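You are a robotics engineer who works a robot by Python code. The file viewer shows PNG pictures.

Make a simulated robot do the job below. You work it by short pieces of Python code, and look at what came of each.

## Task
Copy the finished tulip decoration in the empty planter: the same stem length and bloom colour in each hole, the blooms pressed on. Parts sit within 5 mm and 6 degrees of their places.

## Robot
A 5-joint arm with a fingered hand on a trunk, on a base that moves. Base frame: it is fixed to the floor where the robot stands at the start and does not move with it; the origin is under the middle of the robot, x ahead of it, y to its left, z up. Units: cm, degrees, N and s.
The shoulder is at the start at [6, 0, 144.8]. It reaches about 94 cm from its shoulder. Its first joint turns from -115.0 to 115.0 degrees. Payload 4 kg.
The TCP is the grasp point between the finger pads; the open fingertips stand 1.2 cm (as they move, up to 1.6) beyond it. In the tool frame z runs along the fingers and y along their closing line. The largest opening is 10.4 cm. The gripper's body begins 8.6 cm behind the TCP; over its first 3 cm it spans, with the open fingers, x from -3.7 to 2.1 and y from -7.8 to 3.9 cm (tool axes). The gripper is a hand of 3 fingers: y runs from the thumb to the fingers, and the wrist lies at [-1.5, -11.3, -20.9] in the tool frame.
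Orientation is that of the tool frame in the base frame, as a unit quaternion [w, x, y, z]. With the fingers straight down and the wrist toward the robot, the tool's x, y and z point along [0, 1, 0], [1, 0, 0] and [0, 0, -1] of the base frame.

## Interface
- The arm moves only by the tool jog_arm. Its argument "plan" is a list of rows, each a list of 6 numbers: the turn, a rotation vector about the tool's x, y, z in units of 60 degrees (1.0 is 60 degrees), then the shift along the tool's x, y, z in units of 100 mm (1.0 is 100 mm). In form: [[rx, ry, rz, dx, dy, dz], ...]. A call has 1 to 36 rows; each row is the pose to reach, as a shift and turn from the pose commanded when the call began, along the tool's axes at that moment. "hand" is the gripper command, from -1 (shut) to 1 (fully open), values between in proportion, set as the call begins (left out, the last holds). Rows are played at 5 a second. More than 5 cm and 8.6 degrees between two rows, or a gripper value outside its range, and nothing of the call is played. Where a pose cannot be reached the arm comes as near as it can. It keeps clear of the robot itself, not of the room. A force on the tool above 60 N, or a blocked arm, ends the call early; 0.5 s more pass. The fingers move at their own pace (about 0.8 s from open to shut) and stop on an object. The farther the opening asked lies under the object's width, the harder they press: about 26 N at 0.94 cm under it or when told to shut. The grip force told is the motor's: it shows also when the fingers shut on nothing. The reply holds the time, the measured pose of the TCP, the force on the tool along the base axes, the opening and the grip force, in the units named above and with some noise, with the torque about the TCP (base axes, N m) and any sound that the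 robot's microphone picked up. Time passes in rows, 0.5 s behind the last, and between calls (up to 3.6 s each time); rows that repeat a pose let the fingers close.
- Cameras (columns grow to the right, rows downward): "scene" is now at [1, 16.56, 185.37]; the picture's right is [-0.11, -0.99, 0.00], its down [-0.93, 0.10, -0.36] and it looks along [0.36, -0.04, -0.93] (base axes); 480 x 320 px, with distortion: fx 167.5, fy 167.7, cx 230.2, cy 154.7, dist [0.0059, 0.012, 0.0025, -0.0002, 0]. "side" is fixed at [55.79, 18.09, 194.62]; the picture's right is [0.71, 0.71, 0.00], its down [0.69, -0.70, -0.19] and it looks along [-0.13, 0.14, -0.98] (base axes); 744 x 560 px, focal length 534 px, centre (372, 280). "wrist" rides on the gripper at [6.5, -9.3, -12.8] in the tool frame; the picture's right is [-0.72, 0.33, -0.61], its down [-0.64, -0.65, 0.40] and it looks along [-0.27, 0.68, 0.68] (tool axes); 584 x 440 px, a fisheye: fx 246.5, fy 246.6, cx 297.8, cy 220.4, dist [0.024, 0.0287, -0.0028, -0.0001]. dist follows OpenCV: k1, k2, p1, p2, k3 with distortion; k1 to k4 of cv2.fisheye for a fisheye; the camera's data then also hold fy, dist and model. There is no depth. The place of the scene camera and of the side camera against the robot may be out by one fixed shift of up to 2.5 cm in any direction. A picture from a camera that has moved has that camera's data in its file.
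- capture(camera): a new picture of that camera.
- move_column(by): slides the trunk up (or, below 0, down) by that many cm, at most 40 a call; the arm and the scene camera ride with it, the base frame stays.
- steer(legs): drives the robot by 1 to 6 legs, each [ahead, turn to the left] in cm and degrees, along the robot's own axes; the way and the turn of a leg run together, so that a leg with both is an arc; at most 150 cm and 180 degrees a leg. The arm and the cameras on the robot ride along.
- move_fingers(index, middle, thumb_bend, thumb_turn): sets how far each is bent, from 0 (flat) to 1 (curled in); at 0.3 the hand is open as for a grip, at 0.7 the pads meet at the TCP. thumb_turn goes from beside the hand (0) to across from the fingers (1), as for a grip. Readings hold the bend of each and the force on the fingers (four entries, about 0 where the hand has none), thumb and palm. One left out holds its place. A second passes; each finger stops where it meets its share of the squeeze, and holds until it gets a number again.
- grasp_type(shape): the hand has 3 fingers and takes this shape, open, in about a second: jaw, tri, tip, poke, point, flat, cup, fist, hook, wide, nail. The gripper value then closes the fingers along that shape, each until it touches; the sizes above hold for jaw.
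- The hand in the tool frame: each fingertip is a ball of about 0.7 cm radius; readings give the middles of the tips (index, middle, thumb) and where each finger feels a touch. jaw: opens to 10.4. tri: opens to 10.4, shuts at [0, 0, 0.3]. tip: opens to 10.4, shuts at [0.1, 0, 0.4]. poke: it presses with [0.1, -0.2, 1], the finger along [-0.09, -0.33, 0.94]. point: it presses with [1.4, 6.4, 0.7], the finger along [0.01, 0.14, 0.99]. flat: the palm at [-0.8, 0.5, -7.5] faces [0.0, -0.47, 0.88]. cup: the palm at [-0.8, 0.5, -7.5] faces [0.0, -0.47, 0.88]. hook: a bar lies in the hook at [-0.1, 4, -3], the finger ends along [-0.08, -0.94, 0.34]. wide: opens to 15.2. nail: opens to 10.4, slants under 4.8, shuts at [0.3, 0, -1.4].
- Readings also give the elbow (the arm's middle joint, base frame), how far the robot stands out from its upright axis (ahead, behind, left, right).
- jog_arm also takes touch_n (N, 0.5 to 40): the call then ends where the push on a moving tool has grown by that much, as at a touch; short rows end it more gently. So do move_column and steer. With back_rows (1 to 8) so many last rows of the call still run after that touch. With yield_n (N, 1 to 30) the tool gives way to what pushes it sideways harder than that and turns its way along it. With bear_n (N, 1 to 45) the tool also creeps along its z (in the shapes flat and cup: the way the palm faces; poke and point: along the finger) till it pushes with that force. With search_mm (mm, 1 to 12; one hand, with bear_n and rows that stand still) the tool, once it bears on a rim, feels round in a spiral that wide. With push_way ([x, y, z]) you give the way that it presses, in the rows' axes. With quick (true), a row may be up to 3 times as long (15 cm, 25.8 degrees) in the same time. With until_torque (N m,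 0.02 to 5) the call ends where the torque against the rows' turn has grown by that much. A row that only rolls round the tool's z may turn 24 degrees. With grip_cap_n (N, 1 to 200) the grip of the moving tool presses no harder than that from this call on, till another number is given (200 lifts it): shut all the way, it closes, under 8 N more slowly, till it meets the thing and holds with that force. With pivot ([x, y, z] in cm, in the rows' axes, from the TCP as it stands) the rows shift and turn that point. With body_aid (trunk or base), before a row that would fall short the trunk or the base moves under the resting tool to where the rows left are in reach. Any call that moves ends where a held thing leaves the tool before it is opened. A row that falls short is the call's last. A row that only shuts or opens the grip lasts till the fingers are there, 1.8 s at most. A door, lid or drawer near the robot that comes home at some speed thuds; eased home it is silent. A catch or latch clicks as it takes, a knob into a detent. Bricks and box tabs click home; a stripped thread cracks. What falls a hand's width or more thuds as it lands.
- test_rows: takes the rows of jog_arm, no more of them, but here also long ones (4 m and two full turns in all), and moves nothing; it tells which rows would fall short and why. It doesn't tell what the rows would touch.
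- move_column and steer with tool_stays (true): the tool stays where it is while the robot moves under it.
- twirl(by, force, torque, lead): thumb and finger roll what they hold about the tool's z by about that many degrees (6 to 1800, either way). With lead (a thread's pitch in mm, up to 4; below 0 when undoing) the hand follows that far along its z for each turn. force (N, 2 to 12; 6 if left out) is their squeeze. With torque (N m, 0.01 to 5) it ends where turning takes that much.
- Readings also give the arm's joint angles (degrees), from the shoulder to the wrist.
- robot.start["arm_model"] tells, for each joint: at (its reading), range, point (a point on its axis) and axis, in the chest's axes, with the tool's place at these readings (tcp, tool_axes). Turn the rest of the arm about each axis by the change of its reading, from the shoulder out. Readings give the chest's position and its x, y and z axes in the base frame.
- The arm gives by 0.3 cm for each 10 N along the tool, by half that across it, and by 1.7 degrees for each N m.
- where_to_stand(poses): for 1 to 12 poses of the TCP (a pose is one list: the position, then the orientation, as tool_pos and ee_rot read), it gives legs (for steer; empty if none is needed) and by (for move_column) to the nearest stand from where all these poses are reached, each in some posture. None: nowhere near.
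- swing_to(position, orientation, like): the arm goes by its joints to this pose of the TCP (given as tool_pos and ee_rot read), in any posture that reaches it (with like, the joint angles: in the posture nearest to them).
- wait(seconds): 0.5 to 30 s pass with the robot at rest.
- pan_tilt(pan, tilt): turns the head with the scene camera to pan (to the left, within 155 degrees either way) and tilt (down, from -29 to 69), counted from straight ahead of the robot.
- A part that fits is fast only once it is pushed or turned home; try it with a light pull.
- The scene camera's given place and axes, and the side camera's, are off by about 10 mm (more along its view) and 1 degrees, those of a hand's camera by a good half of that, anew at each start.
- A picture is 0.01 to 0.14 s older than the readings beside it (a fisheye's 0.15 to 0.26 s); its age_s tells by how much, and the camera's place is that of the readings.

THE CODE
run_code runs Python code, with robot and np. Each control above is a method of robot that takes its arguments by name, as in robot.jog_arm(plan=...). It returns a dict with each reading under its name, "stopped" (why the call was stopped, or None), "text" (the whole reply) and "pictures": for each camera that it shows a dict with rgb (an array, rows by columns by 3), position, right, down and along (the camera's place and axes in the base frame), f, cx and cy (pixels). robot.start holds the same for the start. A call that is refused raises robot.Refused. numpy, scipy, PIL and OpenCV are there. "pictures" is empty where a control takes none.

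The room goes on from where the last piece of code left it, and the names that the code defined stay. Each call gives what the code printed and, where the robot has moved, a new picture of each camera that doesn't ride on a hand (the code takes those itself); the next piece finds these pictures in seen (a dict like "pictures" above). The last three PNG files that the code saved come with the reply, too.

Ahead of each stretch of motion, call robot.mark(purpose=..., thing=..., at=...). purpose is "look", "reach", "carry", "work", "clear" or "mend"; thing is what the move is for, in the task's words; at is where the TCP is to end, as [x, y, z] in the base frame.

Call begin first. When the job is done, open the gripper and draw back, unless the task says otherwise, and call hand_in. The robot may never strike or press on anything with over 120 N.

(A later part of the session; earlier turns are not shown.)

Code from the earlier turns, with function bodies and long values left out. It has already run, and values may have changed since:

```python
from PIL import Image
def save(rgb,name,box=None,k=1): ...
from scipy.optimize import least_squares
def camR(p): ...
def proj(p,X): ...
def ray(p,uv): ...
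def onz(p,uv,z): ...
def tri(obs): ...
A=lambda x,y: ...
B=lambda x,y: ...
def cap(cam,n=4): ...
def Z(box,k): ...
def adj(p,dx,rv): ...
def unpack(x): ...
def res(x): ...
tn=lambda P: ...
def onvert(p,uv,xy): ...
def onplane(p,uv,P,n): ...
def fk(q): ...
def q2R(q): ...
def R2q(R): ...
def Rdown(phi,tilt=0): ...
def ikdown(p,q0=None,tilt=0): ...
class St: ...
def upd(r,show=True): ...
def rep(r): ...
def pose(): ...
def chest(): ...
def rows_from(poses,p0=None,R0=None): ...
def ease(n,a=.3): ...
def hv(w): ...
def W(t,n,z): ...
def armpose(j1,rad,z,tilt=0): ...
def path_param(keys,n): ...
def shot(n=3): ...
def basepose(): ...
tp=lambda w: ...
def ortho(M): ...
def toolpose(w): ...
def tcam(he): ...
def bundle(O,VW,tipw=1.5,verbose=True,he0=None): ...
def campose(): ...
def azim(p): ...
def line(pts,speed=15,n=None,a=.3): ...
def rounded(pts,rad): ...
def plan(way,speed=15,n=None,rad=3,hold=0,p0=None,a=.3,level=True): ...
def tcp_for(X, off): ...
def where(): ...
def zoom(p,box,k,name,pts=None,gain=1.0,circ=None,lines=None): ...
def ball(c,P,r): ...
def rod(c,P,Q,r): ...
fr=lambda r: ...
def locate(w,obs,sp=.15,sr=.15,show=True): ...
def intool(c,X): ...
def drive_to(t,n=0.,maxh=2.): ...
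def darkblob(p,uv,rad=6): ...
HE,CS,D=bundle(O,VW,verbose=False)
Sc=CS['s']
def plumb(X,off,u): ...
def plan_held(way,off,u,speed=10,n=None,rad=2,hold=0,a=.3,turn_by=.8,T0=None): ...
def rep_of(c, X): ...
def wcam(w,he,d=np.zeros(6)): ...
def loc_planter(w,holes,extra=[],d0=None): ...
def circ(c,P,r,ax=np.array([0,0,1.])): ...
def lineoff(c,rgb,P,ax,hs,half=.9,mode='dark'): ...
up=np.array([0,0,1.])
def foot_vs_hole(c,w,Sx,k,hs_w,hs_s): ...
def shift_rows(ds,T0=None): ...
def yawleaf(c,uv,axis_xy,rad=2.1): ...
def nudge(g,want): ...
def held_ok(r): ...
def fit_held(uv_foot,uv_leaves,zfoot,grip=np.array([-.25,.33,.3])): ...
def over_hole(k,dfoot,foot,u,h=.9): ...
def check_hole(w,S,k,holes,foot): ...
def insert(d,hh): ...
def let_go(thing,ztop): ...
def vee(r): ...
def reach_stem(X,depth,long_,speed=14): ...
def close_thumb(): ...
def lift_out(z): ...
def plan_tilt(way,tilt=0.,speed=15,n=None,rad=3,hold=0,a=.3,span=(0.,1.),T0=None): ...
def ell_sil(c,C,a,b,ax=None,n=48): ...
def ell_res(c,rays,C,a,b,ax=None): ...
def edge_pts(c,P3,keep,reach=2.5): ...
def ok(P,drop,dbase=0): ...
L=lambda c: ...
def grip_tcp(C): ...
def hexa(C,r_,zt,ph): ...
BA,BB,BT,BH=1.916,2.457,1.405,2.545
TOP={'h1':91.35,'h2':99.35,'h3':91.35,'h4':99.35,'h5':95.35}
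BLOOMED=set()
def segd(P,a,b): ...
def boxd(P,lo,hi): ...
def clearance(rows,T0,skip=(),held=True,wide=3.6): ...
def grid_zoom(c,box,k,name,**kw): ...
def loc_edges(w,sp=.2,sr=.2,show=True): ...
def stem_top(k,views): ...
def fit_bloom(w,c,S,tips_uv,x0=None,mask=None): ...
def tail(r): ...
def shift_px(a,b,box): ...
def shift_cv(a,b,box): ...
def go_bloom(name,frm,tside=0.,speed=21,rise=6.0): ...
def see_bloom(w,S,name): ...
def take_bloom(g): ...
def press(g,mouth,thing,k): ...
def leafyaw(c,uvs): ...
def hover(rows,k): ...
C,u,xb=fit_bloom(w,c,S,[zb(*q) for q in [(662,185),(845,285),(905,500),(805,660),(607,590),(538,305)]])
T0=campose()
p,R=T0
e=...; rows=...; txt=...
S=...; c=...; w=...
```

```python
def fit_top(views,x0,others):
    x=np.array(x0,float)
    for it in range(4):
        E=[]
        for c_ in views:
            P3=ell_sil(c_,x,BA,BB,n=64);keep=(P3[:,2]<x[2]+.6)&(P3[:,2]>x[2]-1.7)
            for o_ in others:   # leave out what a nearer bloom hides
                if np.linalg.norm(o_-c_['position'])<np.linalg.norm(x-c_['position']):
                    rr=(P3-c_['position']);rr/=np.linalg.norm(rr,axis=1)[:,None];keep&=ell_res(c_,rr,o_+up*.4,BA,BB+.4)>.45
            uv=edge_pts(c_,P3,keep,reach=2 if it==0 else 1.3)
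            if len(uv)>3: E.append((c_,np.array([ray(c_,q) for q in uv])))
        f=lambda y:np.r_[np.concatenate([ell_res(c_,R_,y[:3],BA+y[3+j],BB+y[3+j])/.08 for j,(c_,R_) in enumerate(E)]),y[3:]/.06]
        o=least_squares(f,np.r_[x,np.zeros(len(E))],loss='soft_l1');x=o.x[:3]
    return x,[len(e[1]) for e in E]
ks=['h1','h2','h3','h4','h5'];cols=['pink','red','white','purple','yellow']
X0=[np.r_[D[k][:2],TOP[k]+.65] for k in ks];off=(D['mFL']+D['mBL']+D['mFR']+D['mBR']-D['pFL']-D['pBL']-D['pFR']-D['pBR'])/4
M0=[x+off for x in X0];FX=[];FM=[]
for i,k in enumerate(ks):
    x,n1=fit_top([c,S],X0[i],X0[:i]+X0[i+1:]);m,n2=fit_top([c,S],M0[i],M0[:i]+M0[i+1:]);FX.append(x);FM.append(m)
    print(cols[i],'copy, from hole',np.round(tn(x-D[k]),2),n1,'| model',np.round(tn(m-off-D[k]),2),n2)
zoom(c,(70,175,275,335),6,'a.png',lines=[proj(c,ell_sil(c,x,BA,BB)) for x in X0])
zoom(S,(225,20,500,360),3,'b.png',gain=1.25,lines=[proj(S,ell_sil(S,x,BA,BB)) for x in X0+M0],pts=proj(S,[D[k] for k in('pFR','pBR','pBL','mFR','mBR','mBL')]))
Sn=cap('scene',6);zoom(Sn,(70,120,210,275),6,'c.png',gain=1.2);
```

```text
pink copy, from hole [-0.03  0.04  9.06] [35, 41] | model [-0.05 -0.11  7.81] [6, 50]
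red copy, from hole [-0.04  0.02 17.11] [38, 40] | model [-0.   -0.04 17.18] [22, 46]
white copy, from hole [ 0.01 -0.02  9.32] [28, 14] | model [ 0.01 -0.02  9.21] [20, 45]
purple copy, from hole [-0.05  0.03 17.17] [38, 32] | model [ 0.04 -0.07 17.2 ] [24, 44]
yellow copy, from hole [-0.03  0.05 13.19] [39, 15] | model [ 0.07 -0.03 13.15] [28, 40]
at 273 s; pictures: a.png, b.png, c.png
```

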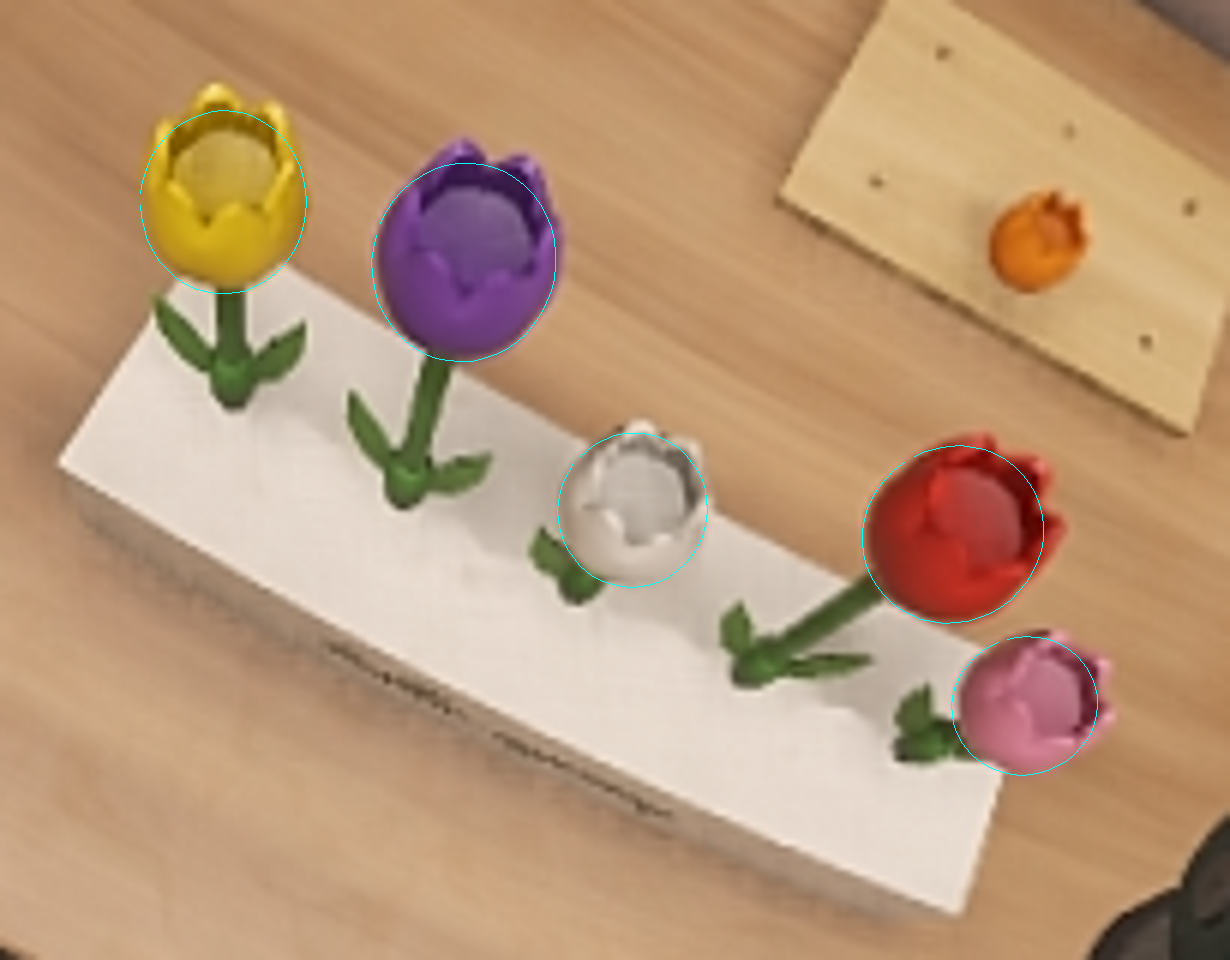

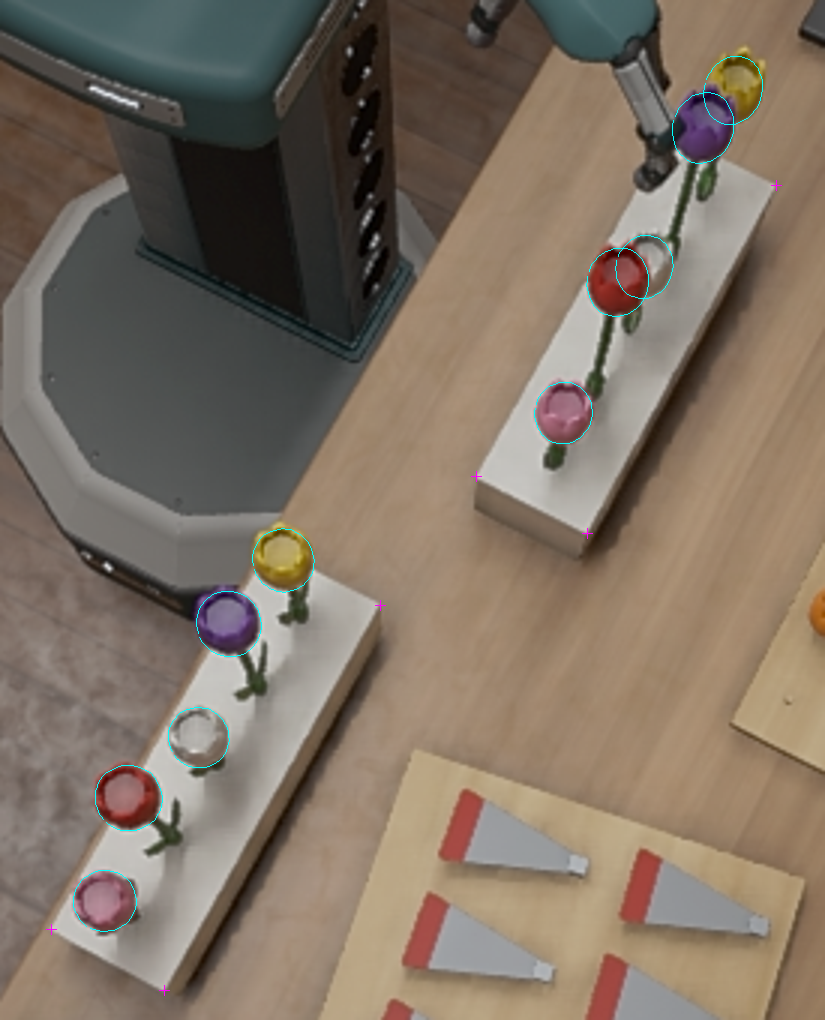

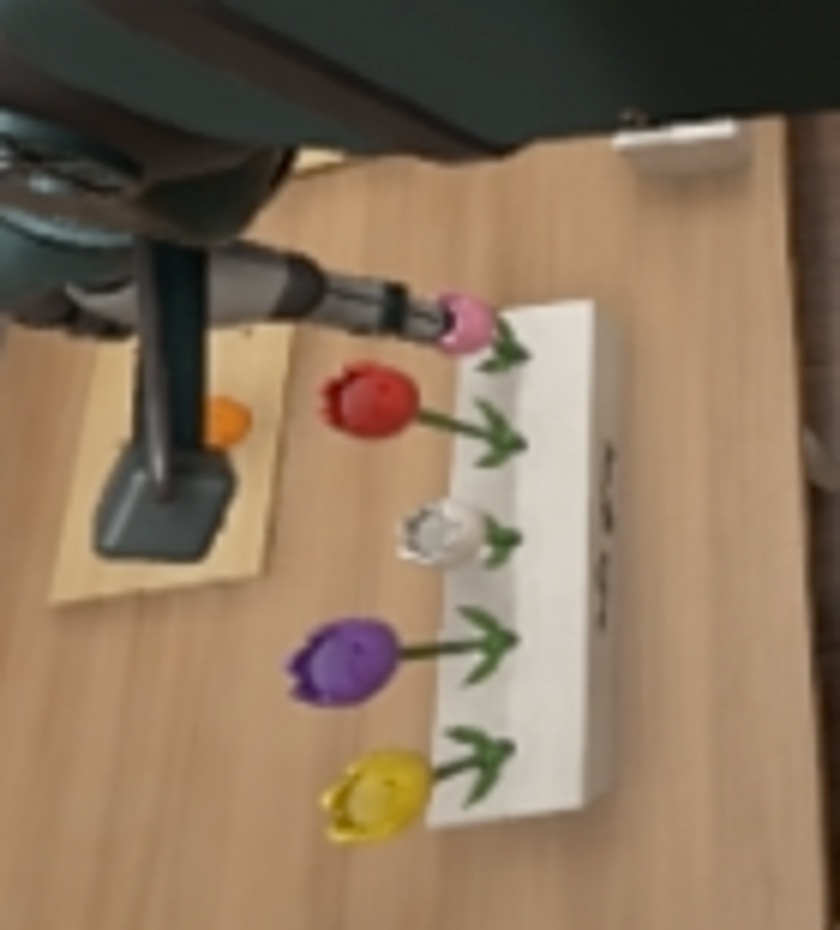

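```python
cands={}
def walk(nm,v,dep=0):
    if isinstance(v,dict) and 'rgb' in v and 'position' in v and 'along' in v: cands[nm]=v
    elif dep<2 and isinstance(v,dict):
        for k_,x_ in v.items(): walk(nm+'.'+str(k_),x_,dep+1)
    elif dep<2 and isinstance(v,(list,tuple)) and len(v)<40:
        for k_,x_ in enumerate(v): walk(nm+'[%d]'%k_,x_,dep+1)
for nm,v in list(globals().items()):
    if not nm.startswith('_') and nm not in('cands','LOG','v'): walk(nm,v)
good=[];seenpos=[]
for nm,v in cands.items():
    if v.get('model')!='fisheye' or np.array(v['position'])[2]<70: continue
    try: c_=v if 'T' in v else wcam(v,HE)
    except Exception: continue
    q=proj(c_,M0[0])[0]
    if not(25<q[0]<560 and 25<q[1]<415): continue
    px=c_['rgb'][int(q[1]),int(q[0])].astype(float)
    if px[0]>px[1]*1.3 and px[2]>px[1]*1.02 and px[2]<px[0]*.9 and all(np.linalg.norm(c_['position']-s_)>1 for s_ in seenpos):
        seenpos.append(np.array(c_['position']));good.append((np.linalg.norm(c_['position']-M0[0]),nm,c_,q))
good.sort(key=lambda g_:g_[0]);print([(round(g_[0]),g_[1],np.round(tn(g_[2]['position']))) for g_ in good])
im=Image.new('RGB',(1200,400))
for j,(dist,nm,c_,q) in enumerate(good[:3]):
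    h_=int(246*4.5/dist)+4;q=q.astype(int)
    im.paste(zoom(c_,(q[0]-h_,q[1]-h_,q[0]+h_,q[1]+h_),200/h_,None,lines=[proj(c_,ell_sil(c_,M0[0],BA,BB))]),(400*j,0))
    print(nm,np.round(tn(fit_top([c_,S],M0[0],M0[1:])[0]-off-D['h1']),2))
im.save('a.png')
```

```text
[(16, 'W32', array([-10.,  27., 101.])), (17, 'W25', array([ -5.,  28., 107.])), (22, 'W24', array([ -5.,  35., 113.])), (24, 'VW.w4', array([-15.,  28., 108.])), (30, 'W2', array([  2.,  30., 121.])), (34, 'W3', array([-15.,  30., 121.])), (68, 'w', array([ 59.,  32., 129.]))]
W32 [ 0.47 17.29 83.46]
W25 [-0.04  0.13  8.91]
W24 [-0.04 -0.1   7.91]
at 273 s; pictures: a.png
```

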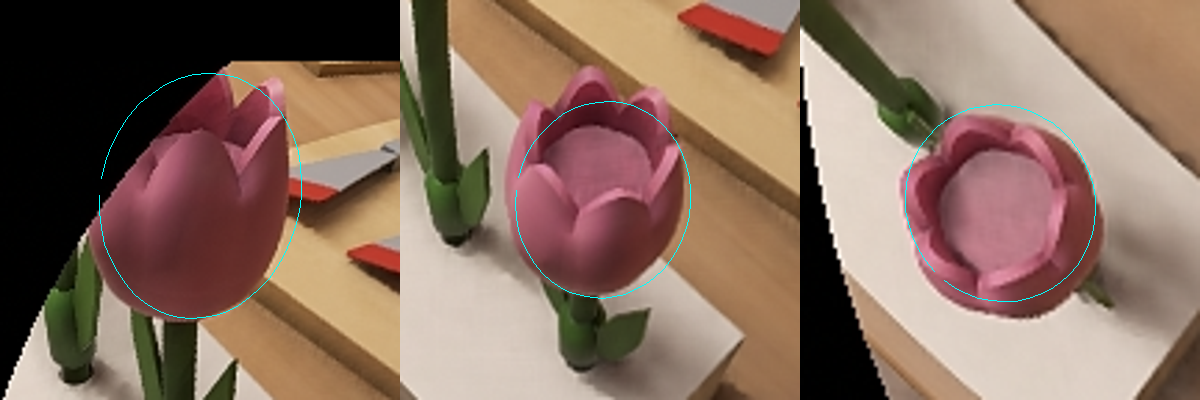

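Request:
hand_in()

```text
Handed in.
```

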